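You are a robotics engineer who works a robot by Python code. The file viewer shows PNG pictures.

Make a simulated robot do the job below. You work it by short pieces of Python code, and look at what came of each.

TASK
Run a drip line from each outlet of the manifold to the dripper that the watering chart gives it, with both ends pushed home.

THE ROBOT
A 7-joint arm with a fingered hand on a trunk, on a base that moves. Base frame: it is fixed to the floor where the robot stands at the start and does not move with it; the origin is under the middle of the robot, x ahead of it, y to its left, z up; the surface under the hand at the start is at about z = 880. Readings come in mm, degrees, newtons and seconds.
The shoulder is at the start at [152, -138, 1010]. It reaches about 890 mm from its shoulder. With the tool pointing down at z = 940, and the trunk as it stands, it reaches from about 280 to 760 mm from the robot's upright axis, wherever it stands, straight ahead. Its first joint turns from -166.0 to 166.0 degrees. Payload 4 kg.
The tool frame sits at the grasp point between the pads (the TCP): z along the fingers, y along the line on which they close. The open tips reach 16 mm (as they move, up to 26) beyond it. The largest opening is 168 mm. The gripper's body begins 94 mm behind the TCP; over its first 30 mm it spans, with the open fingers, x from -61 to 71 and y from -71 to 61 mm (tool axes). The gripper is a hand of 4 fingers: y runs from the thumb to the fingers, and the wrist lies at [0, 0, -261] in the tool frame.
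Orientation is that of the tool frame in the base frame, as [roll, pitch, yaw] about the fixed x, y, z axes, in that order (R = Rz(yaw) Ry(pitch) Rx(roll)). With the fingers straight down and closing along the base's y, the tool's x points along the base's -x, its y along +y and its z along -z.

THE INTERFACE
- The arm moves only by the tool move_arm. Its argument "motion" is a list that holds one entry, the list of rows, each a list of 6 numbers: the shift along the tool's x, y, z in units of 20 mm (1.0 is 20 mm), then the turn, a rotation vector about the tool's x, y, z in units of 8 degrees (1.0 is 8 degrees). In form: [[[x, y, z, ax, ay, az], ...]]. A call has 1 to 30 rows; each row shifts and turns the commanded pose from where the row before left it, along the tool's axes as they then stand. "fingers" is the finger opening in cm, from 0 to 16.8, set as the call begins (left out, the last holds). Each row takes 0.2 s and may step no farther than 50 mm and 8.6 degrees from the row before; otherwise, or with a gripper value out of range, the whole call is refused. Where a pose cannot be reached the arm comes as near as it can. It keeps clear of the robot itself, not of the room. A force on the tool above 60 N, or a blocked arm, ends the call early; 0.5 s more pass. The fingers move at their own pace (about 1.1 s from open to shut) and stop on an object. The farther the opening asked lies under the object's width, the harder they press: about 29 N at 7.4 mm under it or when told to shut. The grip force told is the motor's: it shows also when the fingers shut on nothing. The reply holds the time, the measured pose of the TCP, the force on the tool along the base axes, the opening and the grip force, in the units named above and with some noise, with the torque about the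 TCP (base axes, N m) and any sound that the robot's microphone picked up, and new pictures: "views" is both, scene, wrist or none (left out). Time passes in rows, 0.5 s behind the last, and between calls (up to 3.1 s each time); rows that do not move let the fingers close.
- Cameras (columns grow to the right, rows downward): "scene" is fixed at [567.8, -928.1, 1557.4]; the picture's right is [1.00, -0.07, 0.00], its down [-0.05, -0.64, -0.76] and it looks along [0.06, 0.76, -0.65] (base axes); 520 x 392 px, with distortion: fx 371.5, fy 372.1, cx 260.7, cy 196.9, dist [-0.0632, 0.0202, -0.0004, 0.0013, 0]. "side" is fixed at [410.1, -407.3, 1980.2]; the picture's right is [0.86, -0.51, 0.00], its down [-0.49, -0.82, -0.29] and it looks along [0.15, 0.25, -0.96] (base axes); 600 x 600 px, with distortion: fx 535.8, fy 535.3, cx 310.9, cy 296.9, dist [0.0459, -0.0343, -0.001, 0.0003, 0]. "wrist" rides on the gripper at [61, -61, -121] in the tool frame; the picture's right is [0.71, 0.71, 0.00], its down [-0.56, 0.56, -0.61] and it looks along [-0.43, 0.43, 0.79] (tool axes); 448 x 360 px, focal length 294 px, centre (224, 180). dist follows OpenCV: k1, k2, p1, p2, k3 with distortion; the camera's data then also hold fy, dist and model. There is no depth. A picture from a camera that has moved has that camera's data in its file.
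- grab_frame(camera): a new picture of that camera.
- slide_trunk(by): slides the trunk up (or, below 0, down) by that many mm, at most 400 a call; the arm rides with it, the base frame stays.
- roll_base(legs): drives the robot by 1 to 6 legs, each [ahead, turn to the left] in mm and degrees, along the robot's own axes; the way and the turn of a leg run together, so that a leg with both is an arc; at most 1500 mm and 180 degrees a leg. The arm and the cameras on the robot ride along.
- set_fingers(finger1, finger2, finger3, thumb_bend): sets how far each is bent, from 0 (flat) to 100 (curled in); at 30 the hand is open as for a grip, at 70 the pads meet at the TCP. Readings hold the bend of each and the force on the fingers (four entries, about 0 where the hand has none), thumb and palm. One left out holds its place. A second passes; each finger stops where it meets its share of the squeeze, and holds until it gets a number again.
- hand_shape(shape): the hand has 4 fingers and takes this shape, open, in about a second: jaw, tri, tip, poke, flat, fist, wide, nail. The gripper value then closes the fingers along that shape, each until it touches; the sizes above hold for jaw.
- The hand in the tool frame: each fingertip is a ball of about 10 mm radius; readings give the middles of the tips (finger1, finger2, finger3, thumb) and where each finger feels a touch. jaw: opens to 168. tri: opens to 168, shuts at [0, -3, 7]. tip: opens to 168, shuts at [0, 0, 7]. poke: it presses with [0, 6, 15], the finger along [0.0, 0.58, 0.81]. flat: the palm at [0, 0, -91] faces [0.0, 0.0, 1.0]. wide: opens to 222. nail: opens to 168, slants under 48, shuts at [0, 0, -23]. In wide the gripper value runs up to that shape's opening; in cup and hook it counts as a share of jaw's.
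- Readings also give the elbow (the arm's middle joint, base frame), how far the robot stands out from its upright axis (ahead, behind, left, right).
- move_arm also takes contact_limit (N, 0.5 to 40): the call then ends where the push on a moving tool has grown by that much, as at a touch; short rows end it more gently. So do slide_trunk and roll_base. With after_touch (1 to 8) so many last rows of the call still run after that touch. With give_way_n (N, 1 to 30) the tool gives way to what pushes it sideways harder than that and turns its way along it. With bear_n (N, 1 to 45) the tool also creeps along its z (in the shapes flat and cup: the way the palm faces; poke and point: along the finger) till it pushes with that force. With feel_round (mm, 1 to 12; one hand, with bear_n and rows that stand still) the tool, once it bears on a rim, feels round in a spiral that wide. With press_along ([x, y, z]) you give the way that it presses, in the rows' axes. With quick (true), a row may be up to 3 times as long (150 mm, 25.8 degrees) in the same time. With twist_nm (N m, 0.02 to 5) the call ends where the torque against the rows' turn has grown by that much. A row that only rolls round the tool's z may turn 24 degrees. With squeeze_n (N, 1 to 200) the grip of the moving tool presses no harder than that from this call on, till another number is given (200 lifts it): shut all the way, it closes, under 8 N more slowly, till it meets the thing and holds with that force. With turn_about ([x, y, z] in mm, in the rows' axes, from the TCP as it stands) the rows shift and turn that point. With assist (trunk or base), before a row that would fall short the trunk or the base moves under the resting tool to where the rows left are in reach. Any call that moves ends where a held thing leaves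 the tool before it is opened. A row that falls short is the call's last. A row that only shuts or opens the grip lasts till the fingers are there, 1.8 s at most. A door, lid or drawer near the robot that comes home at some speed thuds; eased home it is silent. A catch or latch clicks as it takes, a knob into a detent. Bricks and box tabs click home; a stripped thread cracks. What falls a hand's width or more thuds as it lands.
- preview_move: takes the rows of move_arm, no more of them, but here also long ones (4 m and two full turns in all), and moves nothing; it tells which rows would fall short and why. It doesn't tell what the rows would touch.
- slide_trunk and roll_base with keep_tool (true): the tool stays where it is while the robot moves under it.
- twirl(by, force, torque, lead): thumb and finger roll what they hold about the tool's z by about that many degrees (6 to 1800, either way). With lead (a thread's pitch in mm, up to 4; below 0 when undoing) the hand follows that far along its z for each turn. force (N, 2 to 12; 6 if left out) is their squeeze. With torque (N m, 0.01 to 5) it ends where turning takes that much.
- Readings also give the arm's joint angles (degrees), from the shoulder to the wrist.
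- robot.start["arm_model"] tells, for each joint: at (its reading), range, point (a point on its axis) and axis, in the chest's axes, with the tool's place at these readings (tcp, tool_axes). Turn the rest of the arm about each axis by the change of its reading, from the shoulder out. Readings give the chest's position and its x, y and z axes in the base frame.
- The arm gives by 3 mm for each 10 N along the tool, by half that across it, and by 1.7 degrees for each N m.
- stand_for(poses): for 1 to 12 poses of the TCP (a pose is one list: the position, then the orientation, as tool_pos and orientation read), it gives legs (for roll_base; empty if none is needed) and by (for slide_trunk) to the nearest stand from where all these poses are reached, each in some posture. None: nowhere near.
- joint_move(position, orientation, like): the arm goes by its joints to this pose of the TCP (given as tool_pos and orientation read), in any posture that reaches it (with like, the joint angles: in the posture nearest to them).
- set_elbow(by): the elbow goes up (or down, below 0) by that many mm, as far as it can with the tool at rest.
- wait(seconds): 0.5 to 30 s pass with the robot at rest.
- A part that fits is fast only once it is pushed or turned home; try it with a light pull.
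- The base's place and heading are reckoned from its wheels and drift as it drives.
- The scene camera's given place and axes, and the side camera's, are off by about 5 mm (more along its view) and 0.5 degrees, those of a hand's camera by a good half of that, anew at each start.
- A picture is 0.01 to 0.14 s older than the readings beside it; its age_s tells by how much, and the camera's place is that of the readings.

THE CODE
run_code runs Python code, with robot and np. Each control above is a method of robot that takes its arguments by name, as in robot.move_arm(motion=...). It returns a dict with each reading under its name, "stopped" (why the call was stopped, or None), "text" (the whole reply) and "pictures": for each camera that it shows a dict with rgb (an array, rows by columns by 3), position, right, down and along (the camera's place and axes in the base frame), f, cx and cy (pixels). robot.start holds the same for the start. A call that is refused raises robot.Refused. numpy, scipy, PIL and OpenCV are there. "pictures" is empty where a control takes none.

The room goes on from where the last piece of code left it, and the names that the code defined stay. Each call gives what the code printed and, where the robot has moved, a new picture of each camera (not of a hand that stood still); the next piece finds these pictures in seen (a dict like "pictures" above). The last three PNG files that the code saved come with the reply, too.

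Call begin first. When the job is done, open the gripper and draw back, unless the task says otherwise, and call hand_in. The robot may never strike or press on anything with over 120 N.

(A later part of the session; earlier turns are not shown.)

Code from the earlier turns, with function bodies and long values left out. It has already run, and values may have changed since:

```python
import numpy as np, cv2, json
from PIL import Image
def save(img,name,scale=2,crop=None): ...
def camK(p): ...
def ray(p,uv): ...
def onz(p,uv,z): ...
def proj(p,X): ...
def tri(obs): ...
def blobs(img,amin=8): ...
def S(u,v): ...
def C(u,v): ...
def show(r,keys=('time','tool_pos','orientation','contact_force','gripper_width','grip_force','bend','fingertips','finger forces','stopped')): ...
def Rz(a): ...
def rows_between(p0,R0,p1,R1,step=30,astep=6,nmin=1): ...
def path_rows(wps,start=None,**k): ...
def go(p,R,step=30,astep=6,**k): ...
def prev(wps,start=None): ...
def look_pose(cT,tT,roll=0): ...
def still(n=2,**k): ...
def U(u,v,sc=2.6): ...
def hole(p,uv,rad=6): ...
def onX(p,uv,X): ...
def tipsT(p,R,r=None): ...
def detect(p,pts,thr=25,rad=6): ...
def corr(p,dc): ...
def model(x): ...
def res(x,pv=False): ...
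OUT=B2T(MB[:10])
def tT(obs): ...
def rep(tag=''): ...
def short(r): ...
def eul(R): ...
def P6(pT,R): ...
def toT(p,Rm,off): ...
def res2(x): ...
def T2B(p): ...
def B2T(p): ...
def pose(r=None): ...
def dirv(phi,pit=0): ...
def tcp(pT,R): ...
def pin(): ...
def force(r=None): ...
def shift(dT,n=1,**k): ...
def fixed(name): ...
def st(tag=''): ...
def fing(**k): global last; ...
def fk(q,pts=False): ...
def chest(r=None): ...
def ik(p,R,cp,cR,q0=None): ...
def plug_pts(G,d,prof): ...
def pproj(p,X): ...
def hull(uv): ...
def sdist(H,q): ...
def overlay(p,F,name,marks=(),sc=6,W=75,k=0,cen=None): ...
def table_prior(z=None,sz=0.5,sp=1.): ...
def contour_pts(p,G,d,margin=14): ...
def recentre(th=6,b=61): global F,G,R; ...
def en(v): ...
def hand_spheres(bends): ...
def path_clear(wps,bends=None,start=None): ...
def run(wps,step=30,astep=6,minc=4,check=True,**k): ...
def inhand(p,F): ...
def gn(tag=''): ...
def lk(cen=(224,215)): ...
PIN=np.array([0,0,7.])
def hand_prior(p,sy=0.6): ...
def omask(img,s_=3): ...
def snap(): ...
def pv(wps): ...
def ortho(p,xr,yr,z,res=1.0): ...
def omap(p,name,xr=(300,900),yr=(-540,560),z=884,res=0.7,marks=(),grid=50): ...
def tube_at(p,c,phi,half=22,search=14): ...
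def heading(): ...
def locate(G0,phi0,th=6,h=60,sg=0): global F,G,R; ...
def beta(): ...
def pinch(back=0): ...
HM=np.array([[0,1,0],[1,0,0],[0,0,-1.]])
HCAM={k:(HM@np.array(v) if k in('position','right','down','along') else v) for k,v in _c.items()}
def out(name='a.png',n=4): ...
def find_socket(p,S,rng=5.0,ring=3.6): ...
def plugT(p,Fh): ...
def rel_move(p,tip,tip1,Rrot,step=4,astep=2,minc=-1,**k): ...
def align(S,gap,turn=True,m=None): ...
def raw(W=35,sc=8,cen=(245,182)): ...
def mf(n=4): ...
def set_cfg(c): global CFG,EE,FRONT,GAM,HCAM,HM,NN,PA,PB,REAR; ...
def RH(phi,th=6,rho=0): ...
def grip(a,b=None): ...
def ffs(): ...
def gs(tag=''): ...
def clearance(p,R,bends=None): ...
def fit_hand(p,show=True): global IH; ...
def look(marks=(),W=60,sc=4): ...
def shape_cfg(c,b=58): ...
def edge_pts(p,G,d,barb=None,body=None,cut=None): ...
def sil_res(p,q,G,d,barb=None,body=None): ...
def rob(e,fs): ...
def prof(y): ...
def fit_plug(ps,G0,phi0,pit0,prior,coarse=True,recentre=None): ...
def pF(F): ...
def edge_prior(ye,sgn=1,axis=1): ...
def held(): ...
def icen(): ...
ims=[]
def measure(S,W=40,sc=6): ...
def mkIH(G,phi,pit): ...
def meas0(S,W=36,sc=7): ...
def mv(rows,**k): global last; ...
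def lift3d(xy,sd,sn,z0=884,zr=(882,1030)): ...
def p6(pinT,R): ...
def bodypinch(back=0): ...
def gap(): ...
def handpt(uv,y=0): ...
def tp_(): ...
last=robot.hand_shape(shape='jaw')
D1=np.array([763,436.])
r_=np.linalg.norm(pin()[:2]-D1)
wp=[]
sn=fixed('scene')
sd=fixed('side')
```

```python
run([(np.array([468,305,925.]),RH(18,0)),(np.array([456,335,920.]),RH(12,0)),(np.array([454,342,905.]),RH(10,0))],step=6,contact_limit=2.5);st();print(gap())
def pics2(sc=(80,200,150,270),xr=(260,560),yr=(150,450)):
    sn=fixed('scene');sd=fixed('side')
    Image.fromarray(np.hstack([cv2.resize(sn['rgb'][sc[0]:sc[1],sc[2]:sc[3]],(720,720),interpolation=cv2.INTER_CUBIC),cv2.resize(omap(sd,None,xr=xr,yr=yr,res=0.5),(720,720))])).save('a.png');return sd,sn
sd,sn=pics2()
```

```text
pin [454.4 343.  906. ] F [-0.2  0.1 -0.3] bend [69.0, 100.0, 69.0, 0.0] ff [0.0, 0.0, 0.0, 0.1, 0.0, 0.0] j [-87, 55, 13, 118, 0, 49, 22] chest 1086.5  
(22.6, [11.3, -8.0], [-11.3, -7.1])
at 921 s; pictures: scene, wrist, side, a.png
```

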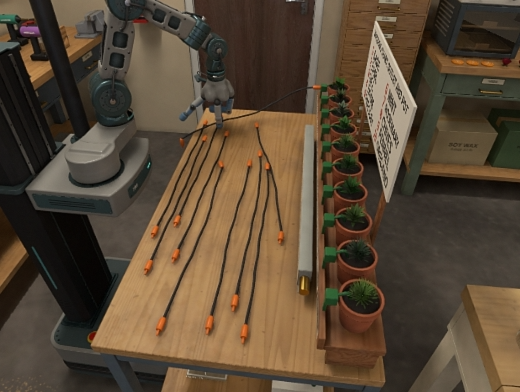

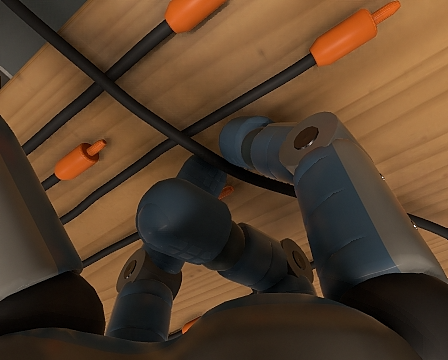

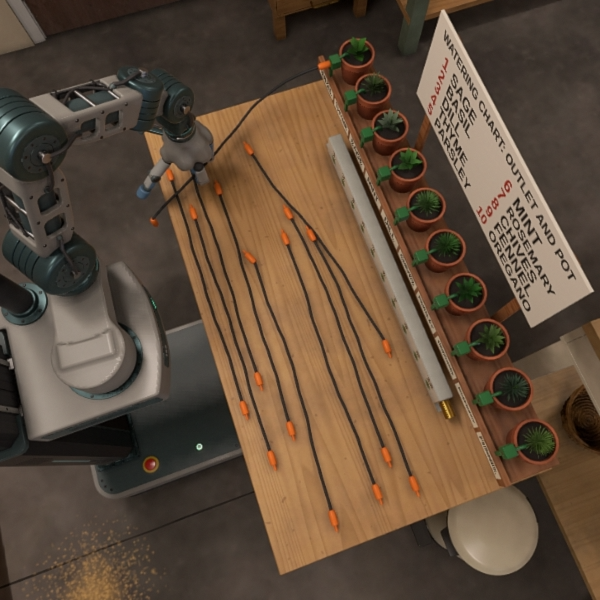

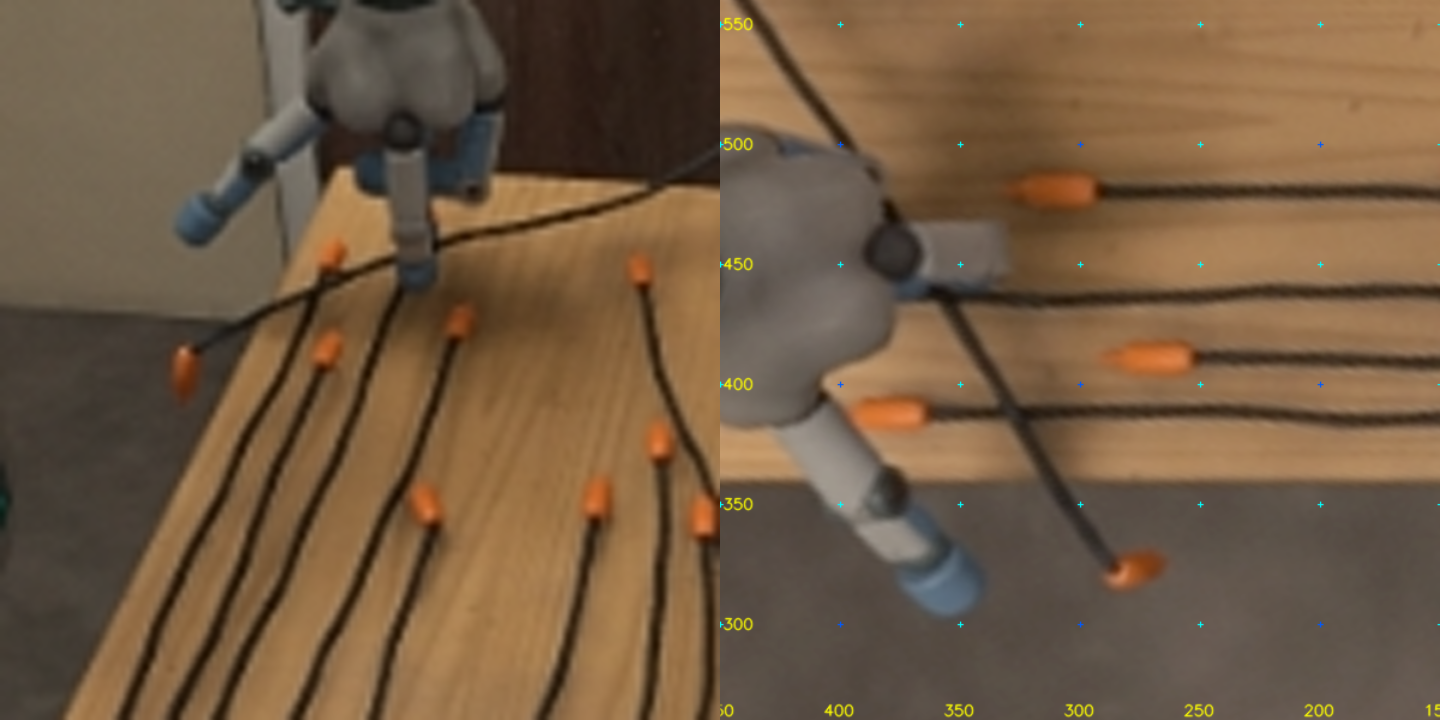

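```python
grip(62);shift([0,0,40],n=3)
run([(np.array([420,340,1010.]),RH(70,0)),(np.array([380,330,1010.]),RH(140,0)),(np.array([325,300,960.]),RH(205,-20))],astep=8);st()
p1=snap();save(p1['rgb'],'b.png',2)
```

```text
pin [322.7 301.2 960.2] F [-0.  -1.  -0.2] bend [62.0, 100.0, 62.0, 0.0] ff [0.0, 0.0, 0.0, 0.1, 0.0, 0.0] j [-15, -106, -9, 137, 32, 49, -110] chest 1087.0
at 933 s; pictures: scene, wrist, side, b.png
```

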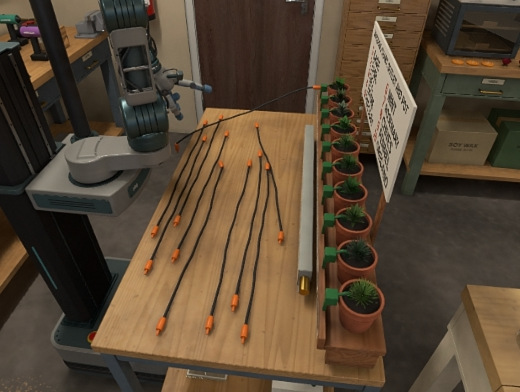

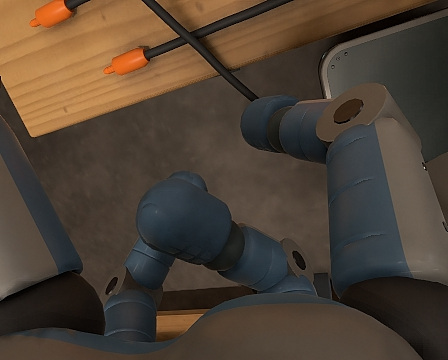

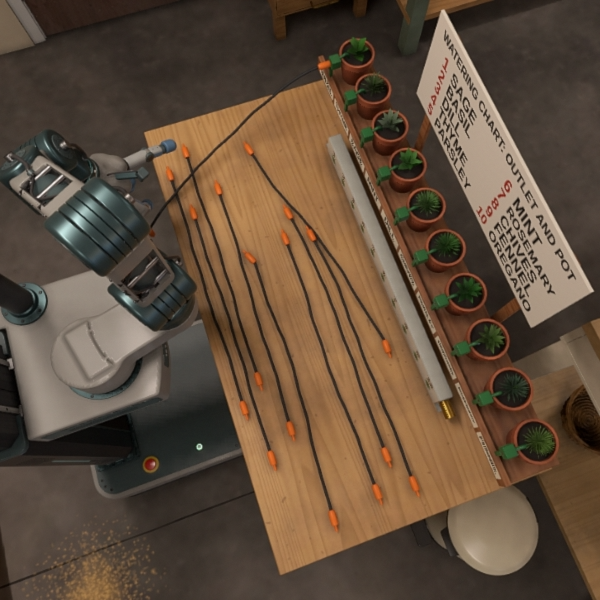

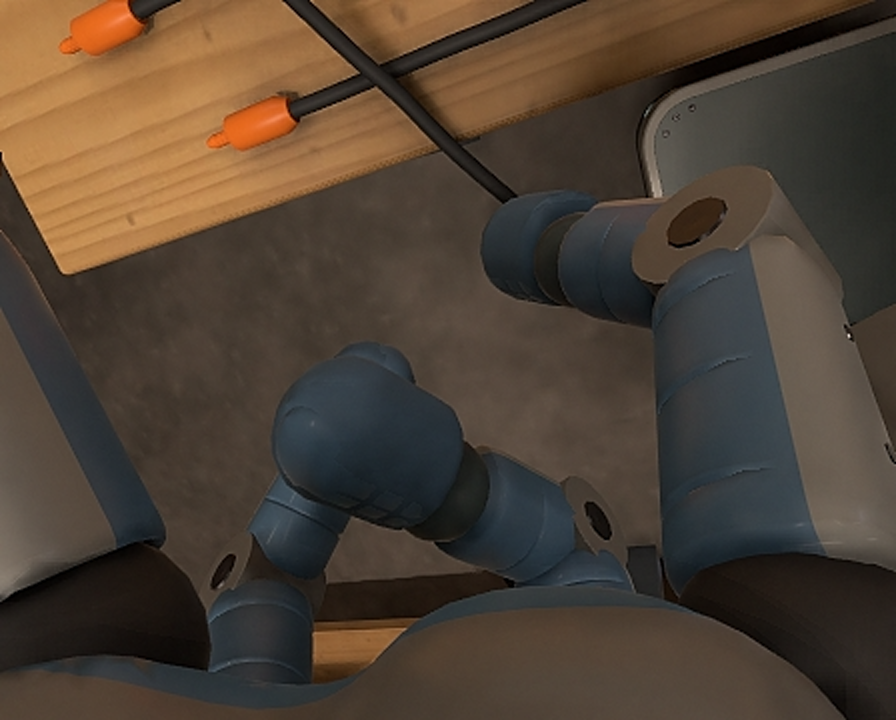

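```python
sd=fixed('side');sn=fixed('scene')
X0,e=tri([(sd,np.array([152,234.])),(sn,np.array([177,147.]))]);print(X0,e,B2T(last['elbow']))
def viewpose(X,R,dist=45,off=(0,0,0)):
    v=R@HM.T@(np.array([0,0,-7.])-HCAM['position']);v/=np.linalg.norm(v)
    return np.array(X)-v*dist+R@HM.T@np.array(off,float)
grip(56)
R=RH(208,-25);ps=[]
X0=X0+[3,0,0]
run([(viewpose(X0,R,75),R)],step=15);ps.append(snap());st()
run([(viewpose(X0,R,50,(-25,0,10)),R)],step=15);ps.append(snap());st()
Image.fromarray(np.hstack([cv2.resize(p['rgb'],None,fx=2,fy=2) for p in ps])).save('b.png')
```

```text
[306.5 271.1 843.7] [1.1, 1.1] [ 326.9   36.5 1352.7]
 pin [323.8 243.8 912. ] F [0.  0.1 0.4] bend [56.0, 100.0, 56.0, 0.0] ff [0.1, 0.1, 0.0, 0.1, 0.1, 0.0] j [5, -131, -1, 143, 32, 37, -101] chest 1086.7  
 pin [334.7 262.3 909.1] F [ 0.  -0.1 -0.1] bend [56.0, 100.0, 56.0, 0.0] ff [0.1, 0.2, 0.0, 0.0, 0.0, 0.0] j [4, -126, 1, 141, 31, 35, -105] chest 1086.7
at 937 s; pictures: scene, wrist, side, b.png
```

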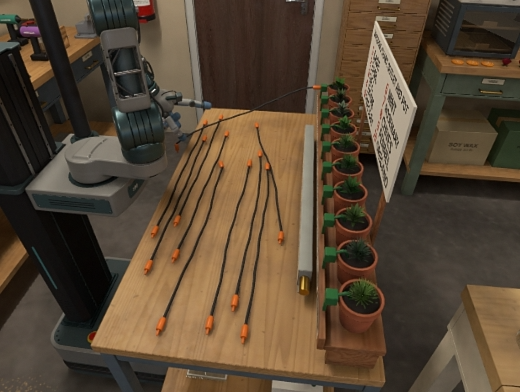

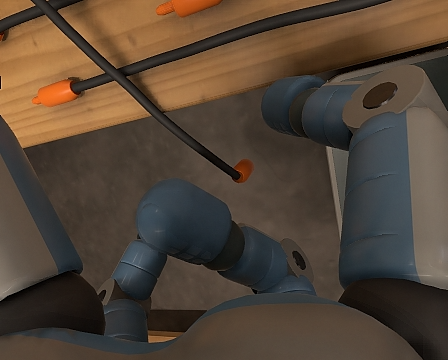

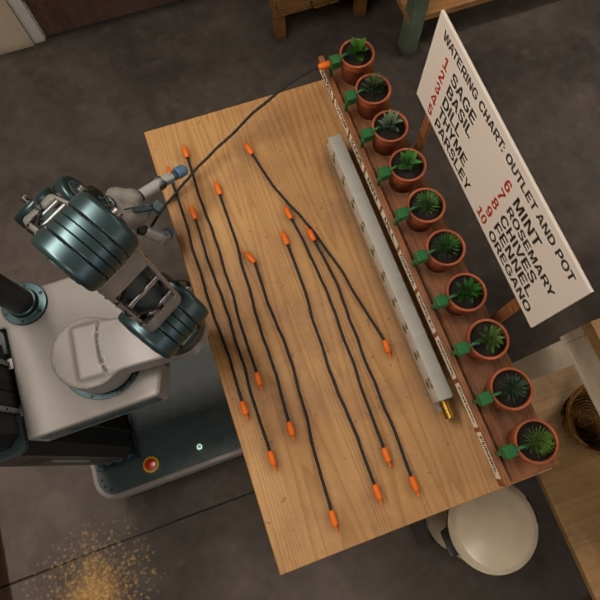

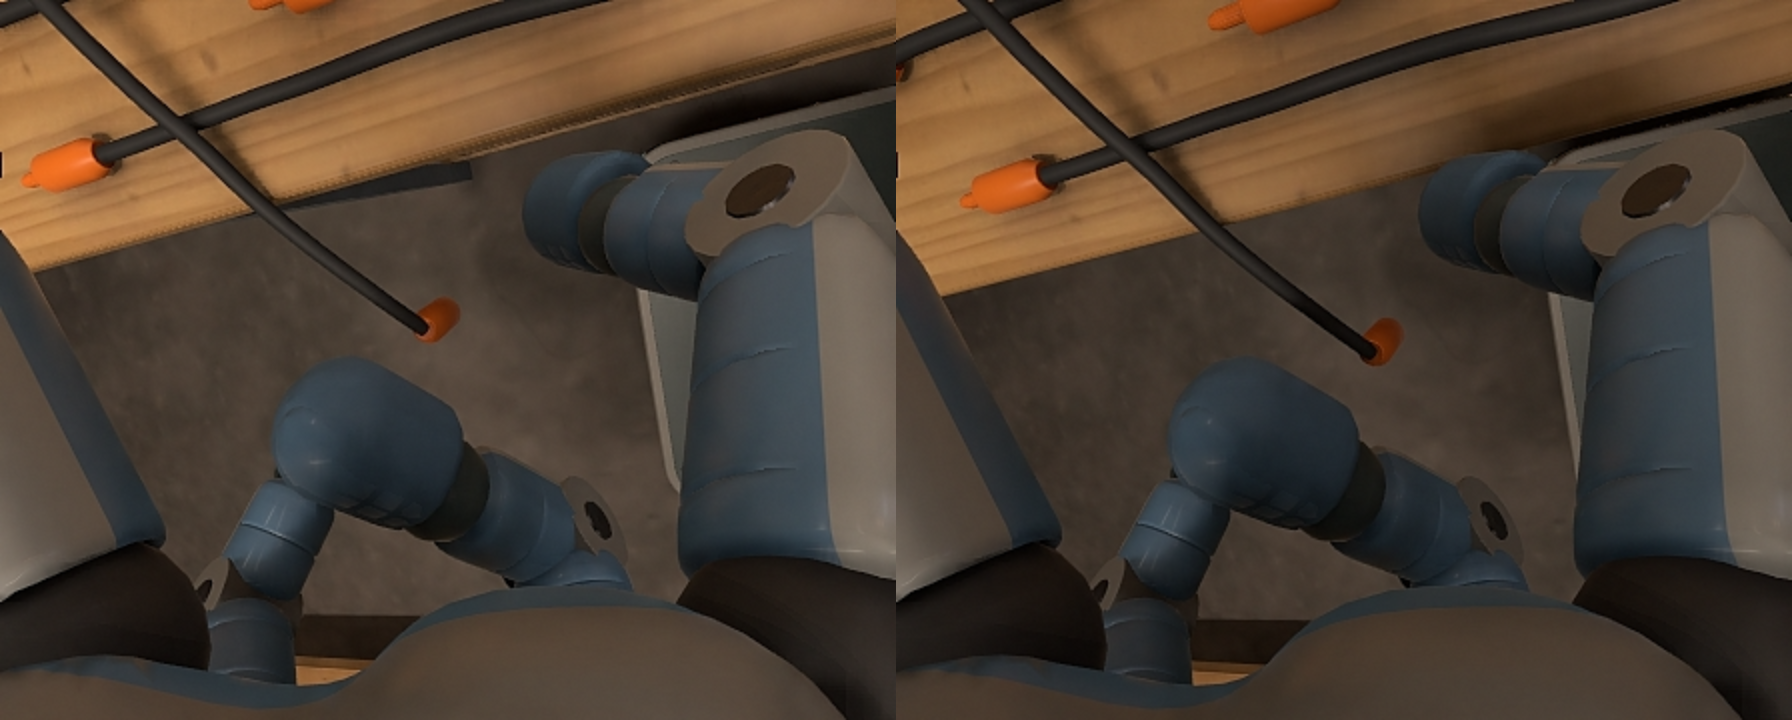

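```python
def hang_prior(x): return [(x[4]+89)/0.2,(x[3]-180)/1.]
def blobc(p,X,rad=30):
    m,f=omask(p['rgb']);n,lab,st_,cen=cv2.connectedComponentsWithStats(m);uv=pproj(p,np.array(X,float))
    c=(cen[1:]+.5)/3-.5;ok=st_[1:,4]>300;dd=np.linalg.norm(c-uv,axis=1)+1e3*~ok;k=dd.argmin()
    return c[k] if dd[k]<rad else None
def fit_hang(ps,X0,rad=40):
    obs=[(p,blobc(p,X0,rad)) for p in ps];obs=[o for o in obs if o[1] is not None]
    if len(obs)>1:
        A=np.eye(3)*0.002;b=A@np.array(X0,float)
        for p,uv in obs:
            c,v=ray(p,uv);M=np.eye(3)-np.outer(v,v);A=A+M;b=b+M@c
        X=np.linalg.solve(A,b)
    else:
        c,v=ray(*obs[0]);X=c+v*((np.array(X0)-c)@v)
    Fh=fit_plug([o[0] for o in obs],X,180,-89,hang_prior,recentre=False);return Fh
F=fit_hang(ps,X0);pF(F)
for p in ps: pF(fit_hang([p],F['G']))
ims.clear()
for k,p in enumerate(ps): ims.append(overlay(p,F,None,sc=8,W=30,k=k))
out(n=2)
print(pv([(F['G']+[0,0,3],RH(208,-25))]),pv([(F['G']+[0,0,3],RH(208,-35))]))
```

```text
G [311.1 273.7 849.5] phi 180.0 pit -89.0 rms 0.41 n 93
G [309.4 277.4 836.7] phi 180.0 pit -89.0 rms 0.17 n 45
G [306.9 277.8 835.2] phi 180.0 pit -89.0 rms 0.21 n 44
('every row is in reach', (37.8, 'th', 'table')) ('every row is in reach', (38.6, 'f1', 'table'))
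at 937 s; pictures: scene, wrist, side, a.png
```

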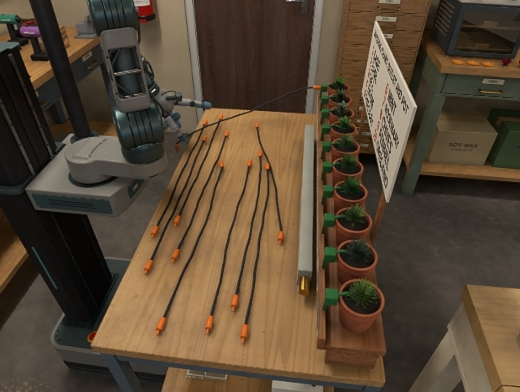

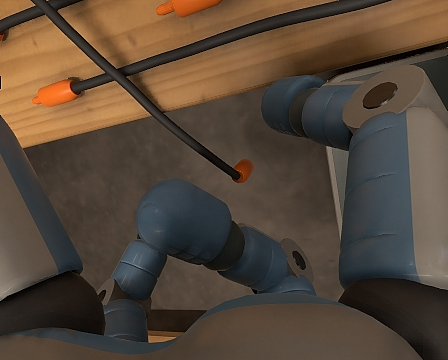

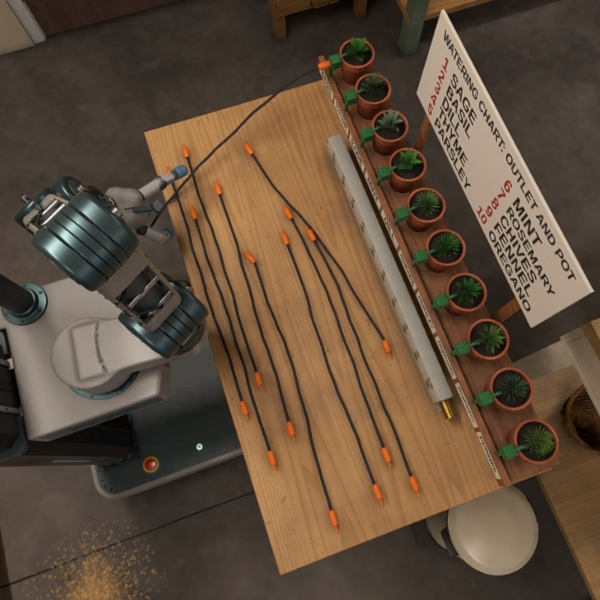

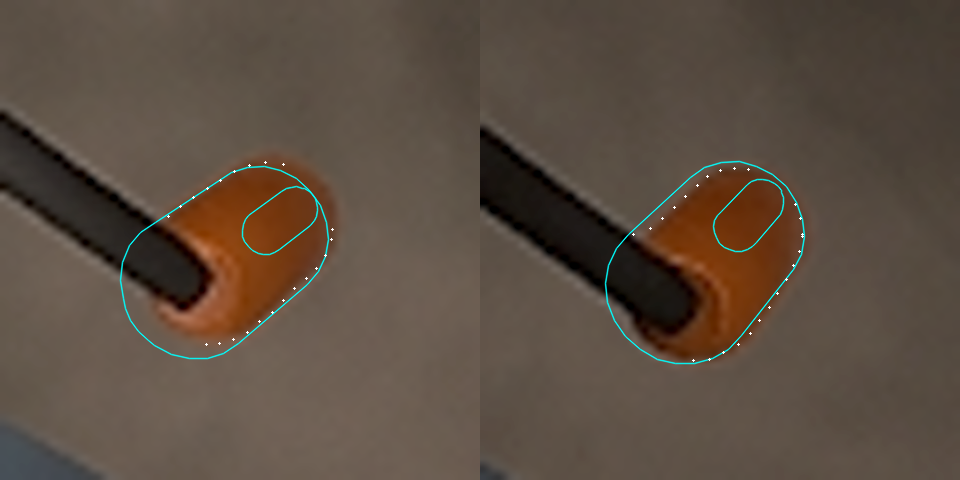

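```python
X0=np.array([309,276,843.]);R=RH(208,-25);d=dirv(208);nl=dirv(298);ps=[]
for off in (-d*35+nl*0+[0,0,45],d*15-nl*12+[0,0,45],-d*10+nl*15+[0,0,30]):
    run([(X0+off,R)],step=15);ps.append(snap())
F=fit_hang(ps,X0);pF(F)
for p in ps: pF(fit_hang([p],F['G']))
ims.clear()
for k,p in enumerate(ps): ims.append(overlay(p,F,None,sc=8,W=30,k=k))
out(n=3);st()
```

```text
G [309.  275.4 843.1] phi 180.0 pit -89.0 rms 0.31 n 172
G [306.6 276.7 836.2] phi 180.0 pit -89.0 rms 0.14 n 53
G [308.9 276.5 835.8] phi 180.0 pit -89.0 rms 0.19 n 58
G [306.9 278.1 833.5] phi 180.0 pit -89.0 rms 0.22 n 56
 pin [323.8 268.3 874. ] F [-0.1 -0.3 -0.1] bend [56.0, 100.0, 56.0, 0.0] ff [0.0, 0.1, 0.1, 0.0, 0.0, 0.1] j [1, -125, 8, 143, 29, 29, -98] chest 1086.7
at 941 s; pictures: scene, wrist, side, a.png
```

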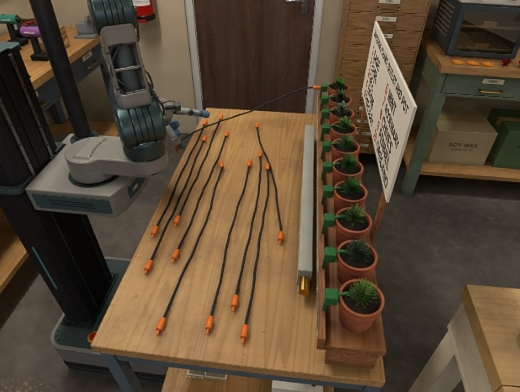

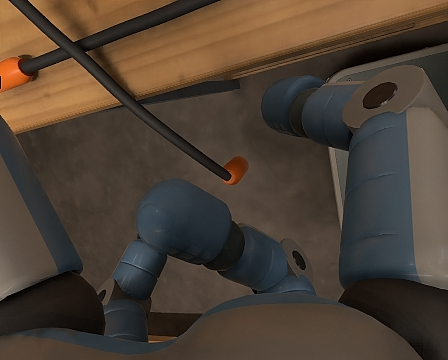

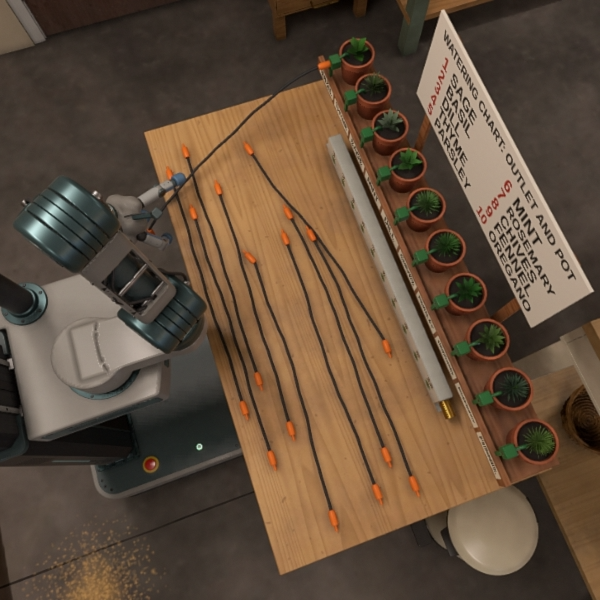

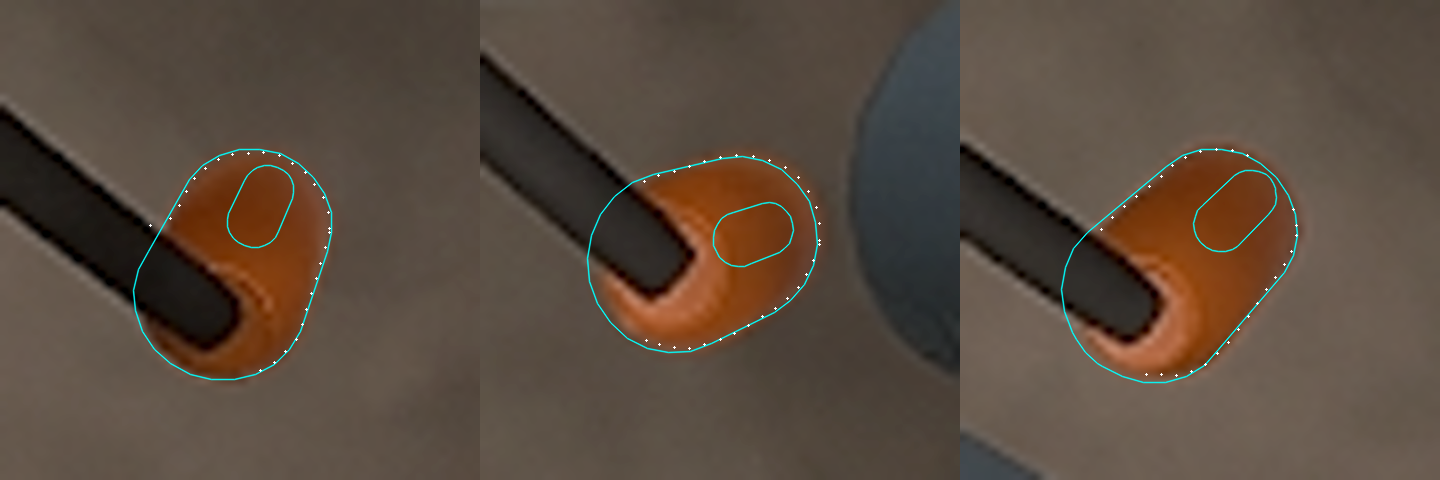

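```python
ims.clear();still(1,squeeze_n=200)
T_=F['G']+[0,0,1.5]
run([(T_+[0,0,15],R)],step=10);grip(62);run([(T_,R)],step=6)
p=snap();F2=fit_plug(p,F['G'],180,-89,lambda x:hang_prior(x)+[(x[2]-F['G'][2])/0.3],recentre=False);pF(F2);ims.append(overlay(p,F2,None,sc=6,W=40))
tp,Rr=p['tool'];mid=tp+Rr@(p['tips'][PA]+p['tips'][PB])/2;e=F2['G']-mid;print('err fwd,left',e@d,e@nl,e[2])
shift(d*(e@d)+nl*(e@nl))
grip(65);raw(40,6,(225,168));grip(67);gs('67');raw(40,6,(225,168));grip(100);gs('100');raw(40,6,(225,168));out(n=4)
```

```text
G [308.6 274.3 843. ] phi 180.0 pit -89.0 rms 0.28 n 73
err fwd,left -0.4149810208540141 -0.7738908098019983 -2.9407641789908894
67 pin [309.5 275.9 843.1] F [-0.3  0.   0.1] b [67.0, 67.0] ff [0.1, 0.1] tips [16.  -5.6] [-15.8  -7.1] gap 31.8 touch None 
100 pin [309.4 275.9 843.1] F [-0.1 -0.   0. ] b [69.0, 68.0] ff [10.0, 9.9] tips [12.4 -4.7] [-14.9  -5.5] gap 27.3 touch [[0.6, 6.4, -4.9], [-2.2, -6.9, -5.9]]
at 948 s; pictures: scene, wrist, side, a.png
```

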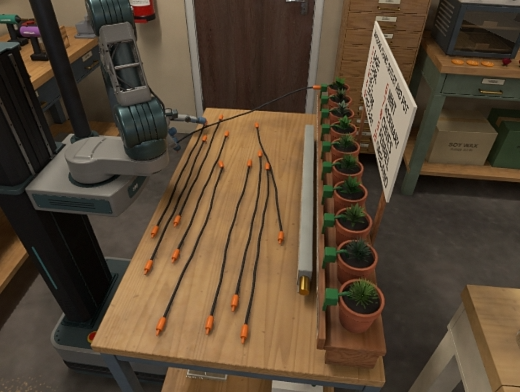

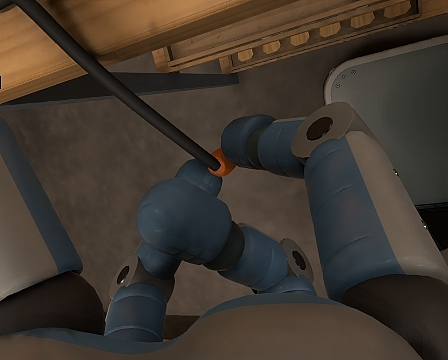

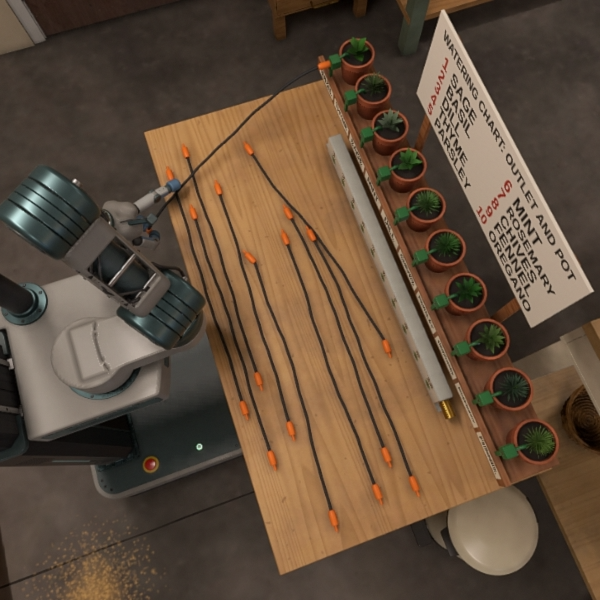

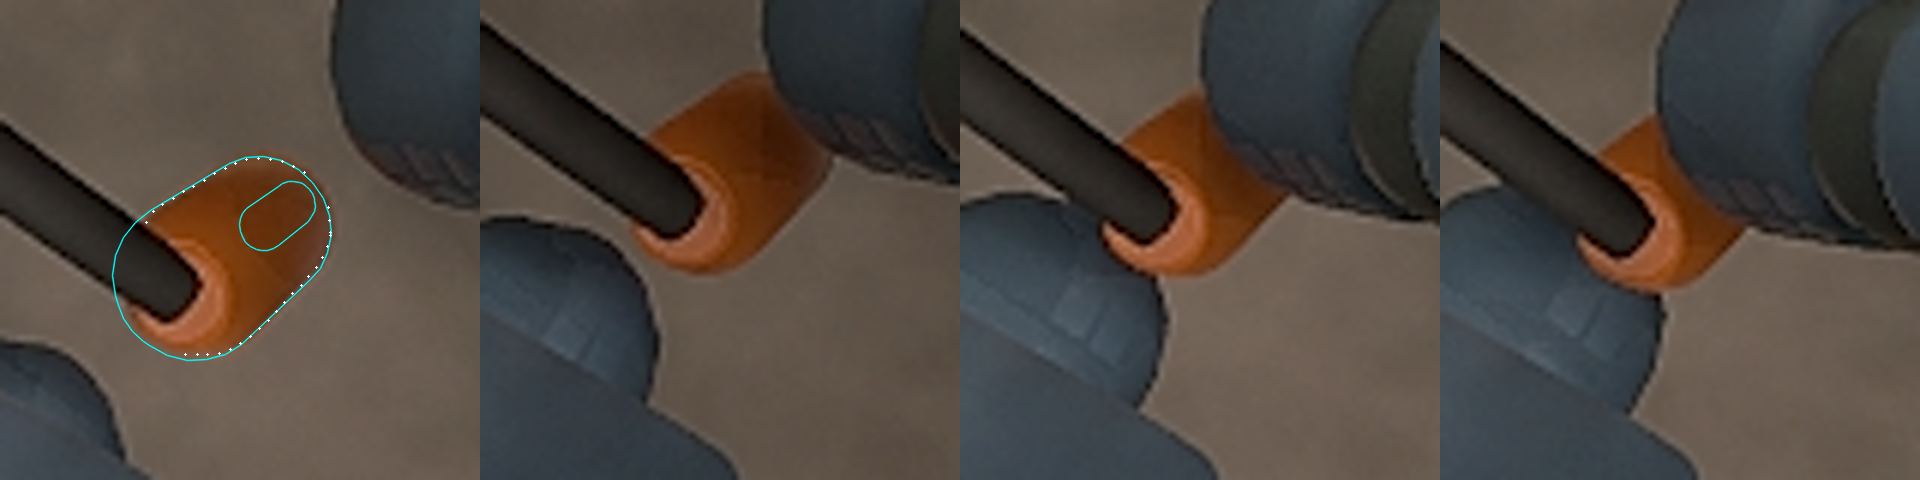

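```python
ims.clear()
run([(np.array([315,279,880.]),RH(208,-25)),(np.array([335,290,945.]),RH(205,-20)),(np.array([410,350,1020.]),RH(175,-8))],step=15,astep=5);gs('a');st()
run([(np.array([490,440,1080.]),RH(100,0)),(np.array([530,440,1090.]),RH(50,0))],step=15,astep=5);gs('b');st()
sn=fixed('scene');Image.fromarray(cv2.resize(sn['rgb'][0:200,150:350],None,fx=4,fy=4,interpolation=cv2.INTER_CUBIC)).save('a.png')
```

```text
a pin [ 410.4  349.5 1021. ] F [-0.1  0.1 -0.6] b [69.0, 68.0] ff [9.6, 9.6] tips [12.4 -4.7] [-13.7  -6.4] gap 26.2 touch [[1.2, 5.9, -5.2], [-1.1, -6.8, -5.7]] 
 pin [ 410.4  349.5 1021. ] F [-0.1  0.1 -0.6] bend [69.0, 100.0, 68.0, 0.0] ff [9.6, 0.0, 9.6, 0.0, 0.1, 0.1] j [-4, -84, 7, 102, 23, 70, -110] chest 1086.6  
b pin [ 530.7  441.3 1089. ] F [-0.7  0.5 -0.2] b [69.0, 68.0] ff [9.4, 9.3] tips [12.4 -4.7] [-13.7  -6.4] gap 26.2 touch [[1.3, 6.1, -4.5], [-0.1, -7.5, -5.7]] 
 pin [ 530.7  441.3 1089. ] F [-0.7  0.5 -0.2] bend [69.0, 100.0, 68.0, 0.0] ff [9.4, 0.1, 9.3, 0.0, 0.0, 0.1] j [-48, -8, 21, 68, 27, 90, -21] chest 1087.4
at 958 s; pictures: scene, wrist, side, a.png
```

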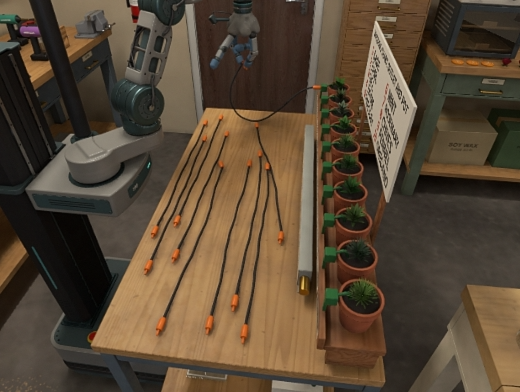

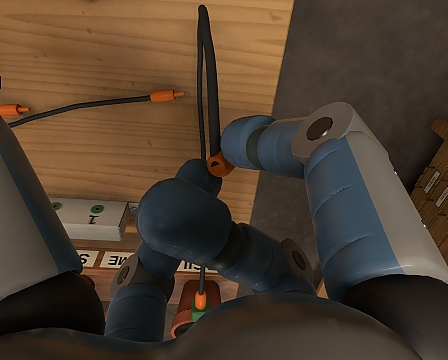

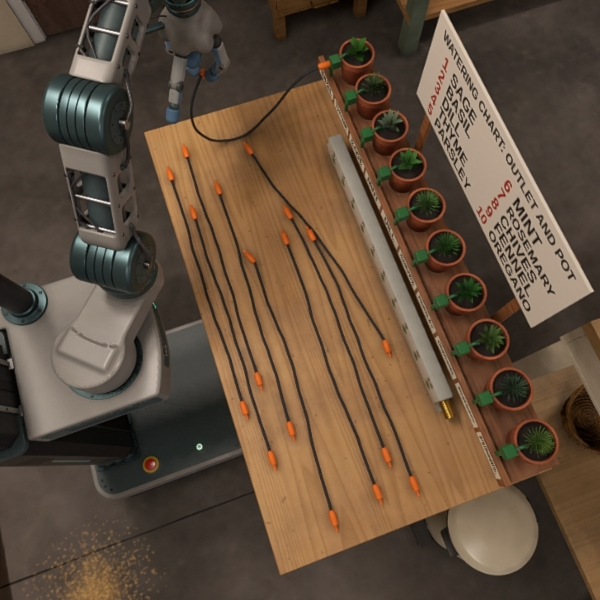

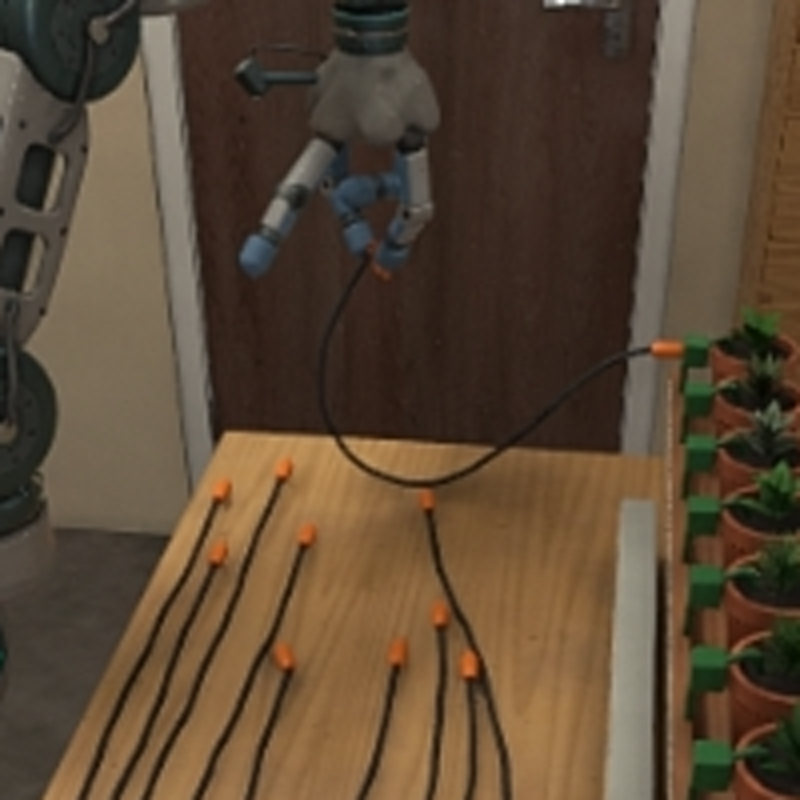

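```python
ims.clear()
run([(np.array([580,350,1070.]),RH(15,0)),(np.array([640,260,1010.]),RH(0,0)),(np.array([678,238,935.]),RH(0,5))],step=15,astep=5);gs('a');raw(60,4,(235,170))
run([(np.array([678,238,908.]),RH(0,5))],step=6,check=False);gs('b')
run([(np.array([674,238,903.]),RH(0,5)),(np.array([666,238,898.]),RH(0,2)),(np.array([658,238,895.5]),RH(0,-3))],step=3,astep=2,check=False);gs('c');raw(60,4,(235,170))
run([(np.array([652,238,895.]),RH(0,-12)),(np.array([648,238,895.]),RH(0,-22))],step=3,astep=2,check=False);gs('d');raw(60,4,(235,170))
shift([0,0,15],n=3);run([(np.array([665,230,915.]),RH(0,0))],step=6,astep=4);raw(60,4,(235,170));out(n=4)
```

```text
a pin [676.3 235.9 936. ] F [ 0.3  0.5 -0.5] b [69.0, 68.0] ff [9.4, 9.5] tips [12.4 -4.7] [-13.7  -6.4] gap 26.2 touch [[0.3, 5.5, -4.4], [-0.8, -7.0, -5.0]] 
b pin [678.5 237.9 908.7] F [-0.2  0.5 -0.5] b [69.0, 68.0] ff [9.3, 9.3] tips [12.4 -4.7] [-13.7  -6.4] gap 26.2 touch [[0.7, 6.1, -4.9], [-1.0, -7.1, -6.0]] 
c pin [655.9 235.3 896.1] F [0.4 0.3 1.3] b [69.0, 68.0] ff [10.0, 10.0] tips [12.1 -4.1] [-13.7  -6.4] gap 25.9 touch [[0.1, 6.1, -5.2], [-0.2, -8.0, -5.8]] 
d pin [648.9 239.3 893.8] F [-0.6 -0.1  0.6] b [69.0, 68.0] ff [9.8, 10.3] tips [12.1 -4.1] [-13.7  -6.4] gap 25.9 touch [[0.2, 6.7, -5.2], [0.4, -8.2, -6.5]]
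at 973 s; pictures: scene, wrist, side, a.png
```

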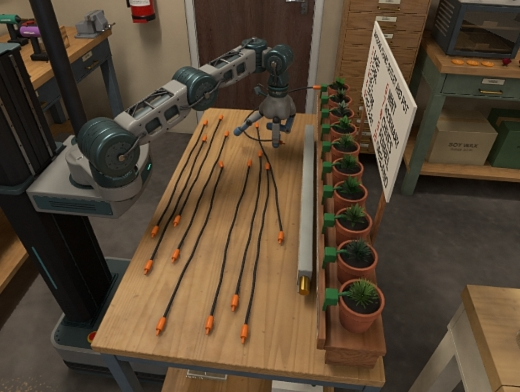

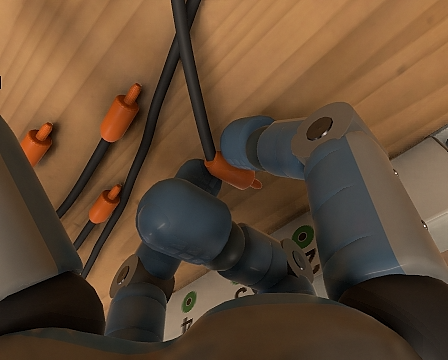

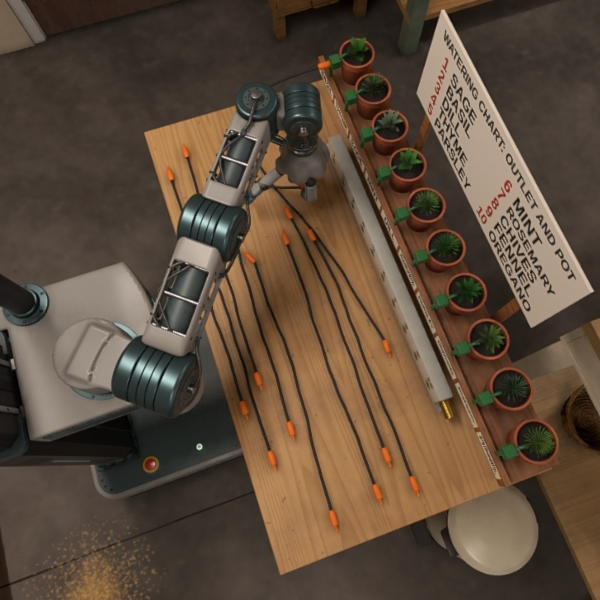

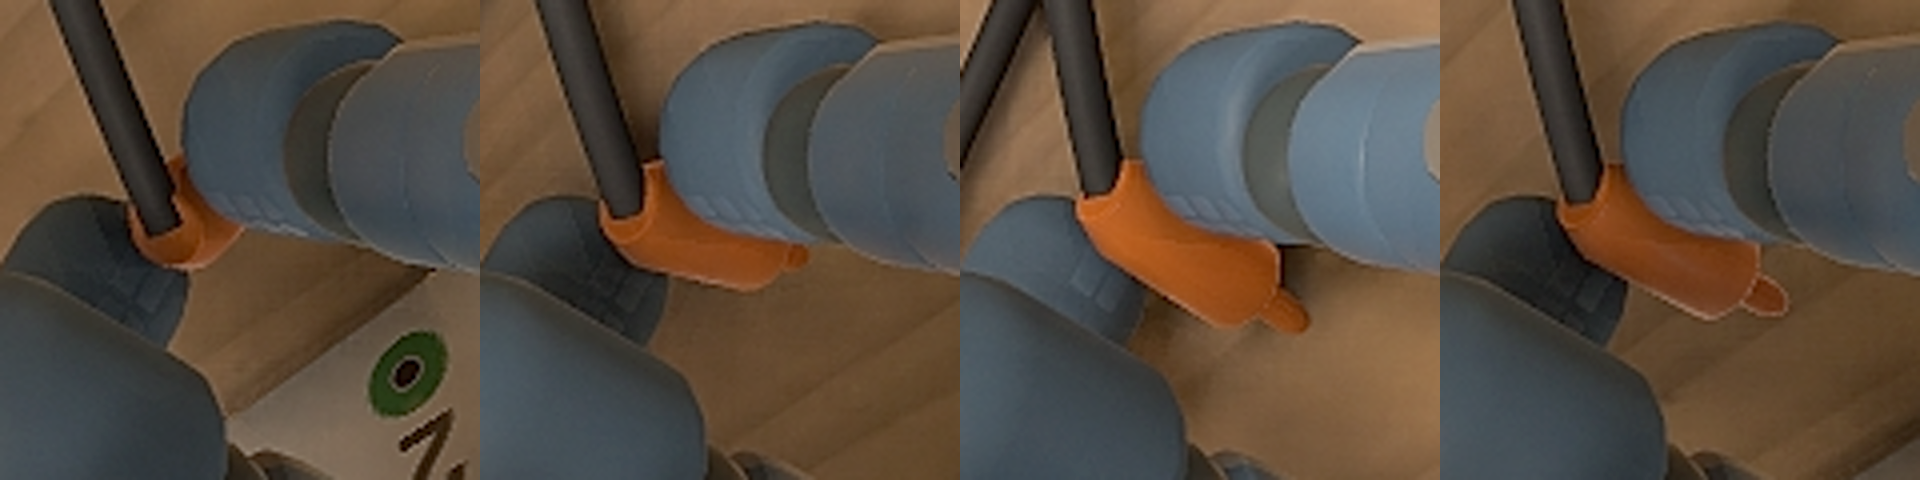

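```python
ims.clear();IH=mkIH([5,-0.8,-7.5],0,-22)
p,Fh=look(W=36); still(10); p,Fh=look(W=36); out(n=2); st(); print(B2T(last['elbow']))
```

```text
hand: tip [ 32.3  -1.  -13.1] yaw -0.2 pit -17.5 above tips 2.3 rms 0.26 n 48
    hand: tip [ 32.4  -1.1 -13.3] yaw -0.4 pit -17.6 above tips 2.3 rms 0.27 n 48
 pin [664.9 230.5 916. ] F [-0.  -0.2 -0.1] bend [69.0, 100.0, 68.0, 0.0] ff [9.7, 0.0, 9.9, 0.0, 0.0, 0.0] j [40, -90, 68, 22, 65, 90, -15] chest 1081.6  
[ 455.9   86.  1147.4]
at 976 s; pictures: scene, wrist, side, a.png
```

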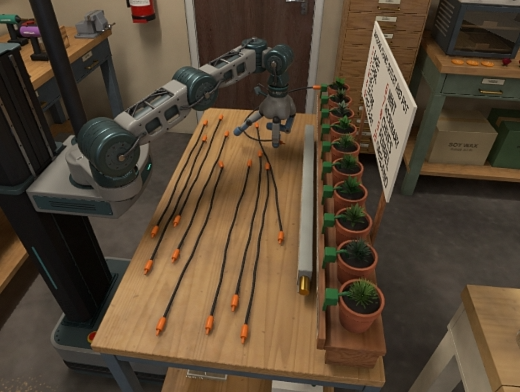

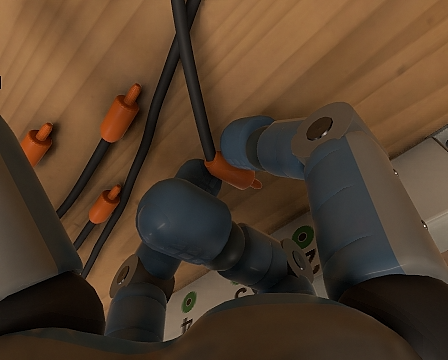

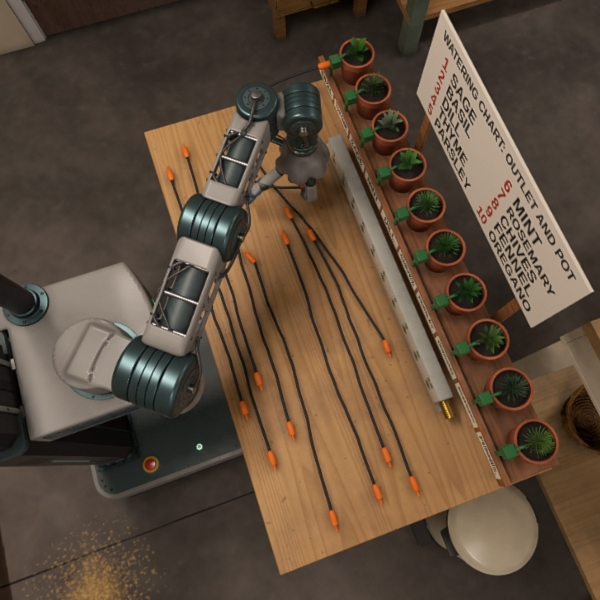

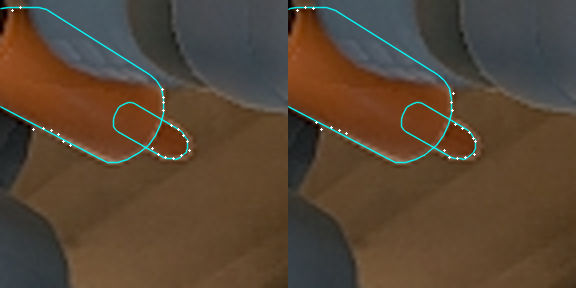

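```python
ims.clear();S2=np.array(OUT[1],float)+[2,0,0];print(S2)
def tipto(X,R,**k):
    "pin target so that the plug tip is at X with hand attitude R"
    return (np.array(X,float)-R@HM.T@IH['tip']+R@PIN,R)
R=RH(0,13)
run([tipto(S2+[-35,0,6],R)],step=10,astep=4);st();p,Fh=look(W=36)
run([tipto(S2+[-14,0,0],R)],step=8,minc=1);m=meas0(S2);st();out(n=2)
```

```text
[755.7 218.6 905.9]
 pin [686.8 219.  909.9] F [-0.1 -0.1  0.1] bend [69.0, 100.0, 68.0, 0.0] ff [9.7, 0.0, 9.6, 0.0, 0.0, 0.1] j [51, -103, 72, 15, 67, 79, -15] chest 1071.5  
    hand: tip [ 32.4  -0.1 -11.6] yaw 1.1 pit -15.0 above tips 2.4 rms 0.30 n 67
   tip-socket [-14.8   1.5   1.3] dir yaw 0.8 pit -1.8 | socket-model [ 0.  -1.7 -1.1] score 27 ff [9.7, 9.9]
 pin [709.3 219.3 902. ] F [ 0.2  0.3 -0.4] bend [69.0, 100.0, 68.0, 0.0] ff [9.7, 0.0, 9.9, 0.0, 0.0, 0.0] j [48, -98, 73, 13, 64, 79, -14] chest 1071.8
at 979 s; pictures: scene, wrist, side, a.png
```

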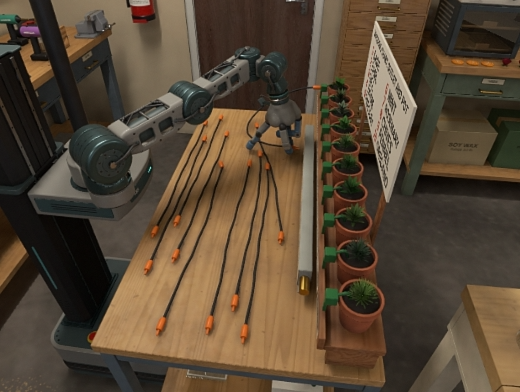

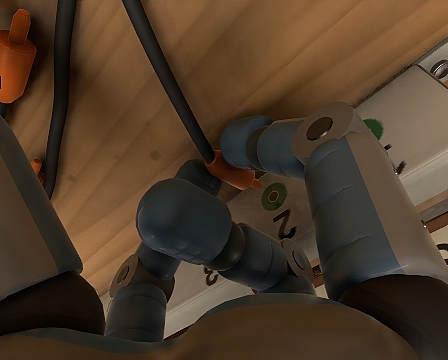

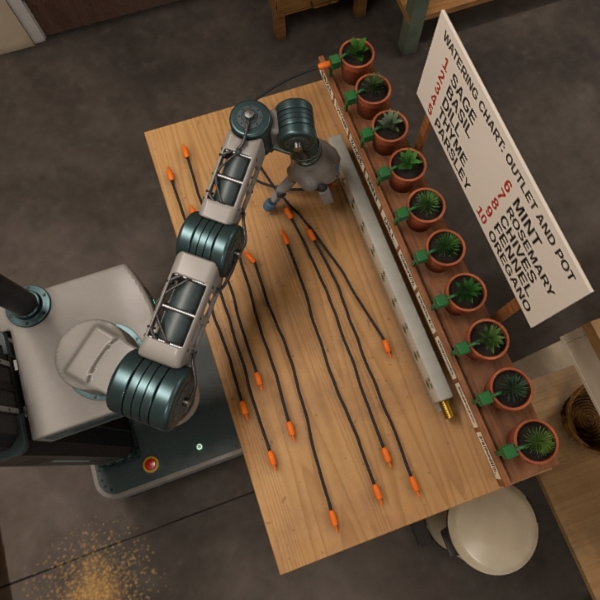

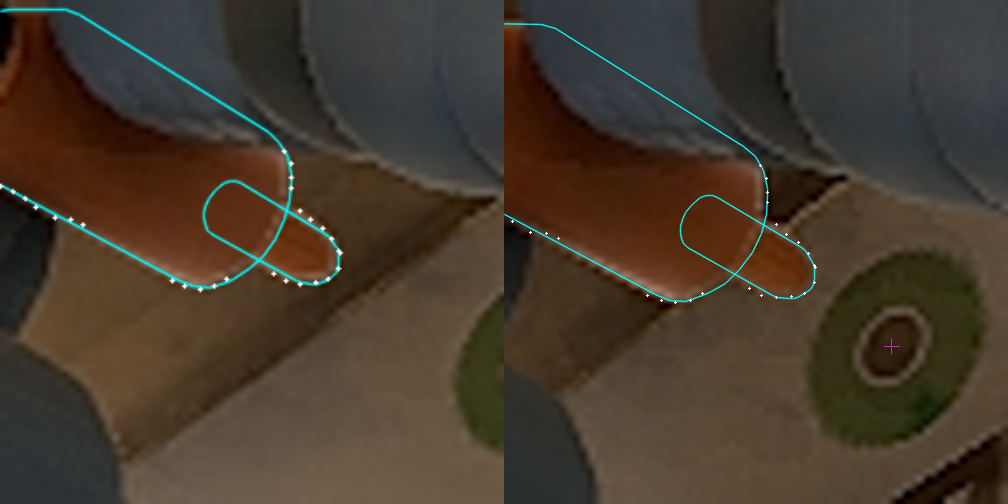

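```python
shift([-20,0,8],n=3);last=robot.set_elbow(by=150);st();print(last['text'].split('\n')[0:2],B2T(last['elbow']))
print(pv([tipto(S2+[14,0,0],R)]))
```

```text
pin [689.5 218.6 910.8] F [-0.4  0.3 -0.3] bend [69.0, 100.0, 68.0, 0.0] ff [9.6, 0.0, 9.6, 0.1, 0.0, 0.0] j [41, -88, 43, 74, 16, 53, 33] chest 1096.6  
['time: 981.9', 'tool_pos: [717.2, 83.4, 917.8]'] [ 426.4   37.7 1263.3]
('every row is in reach', (5.6, 'f1', 'manifold'))
at 982 s; pictures: scene, wrist, side
```

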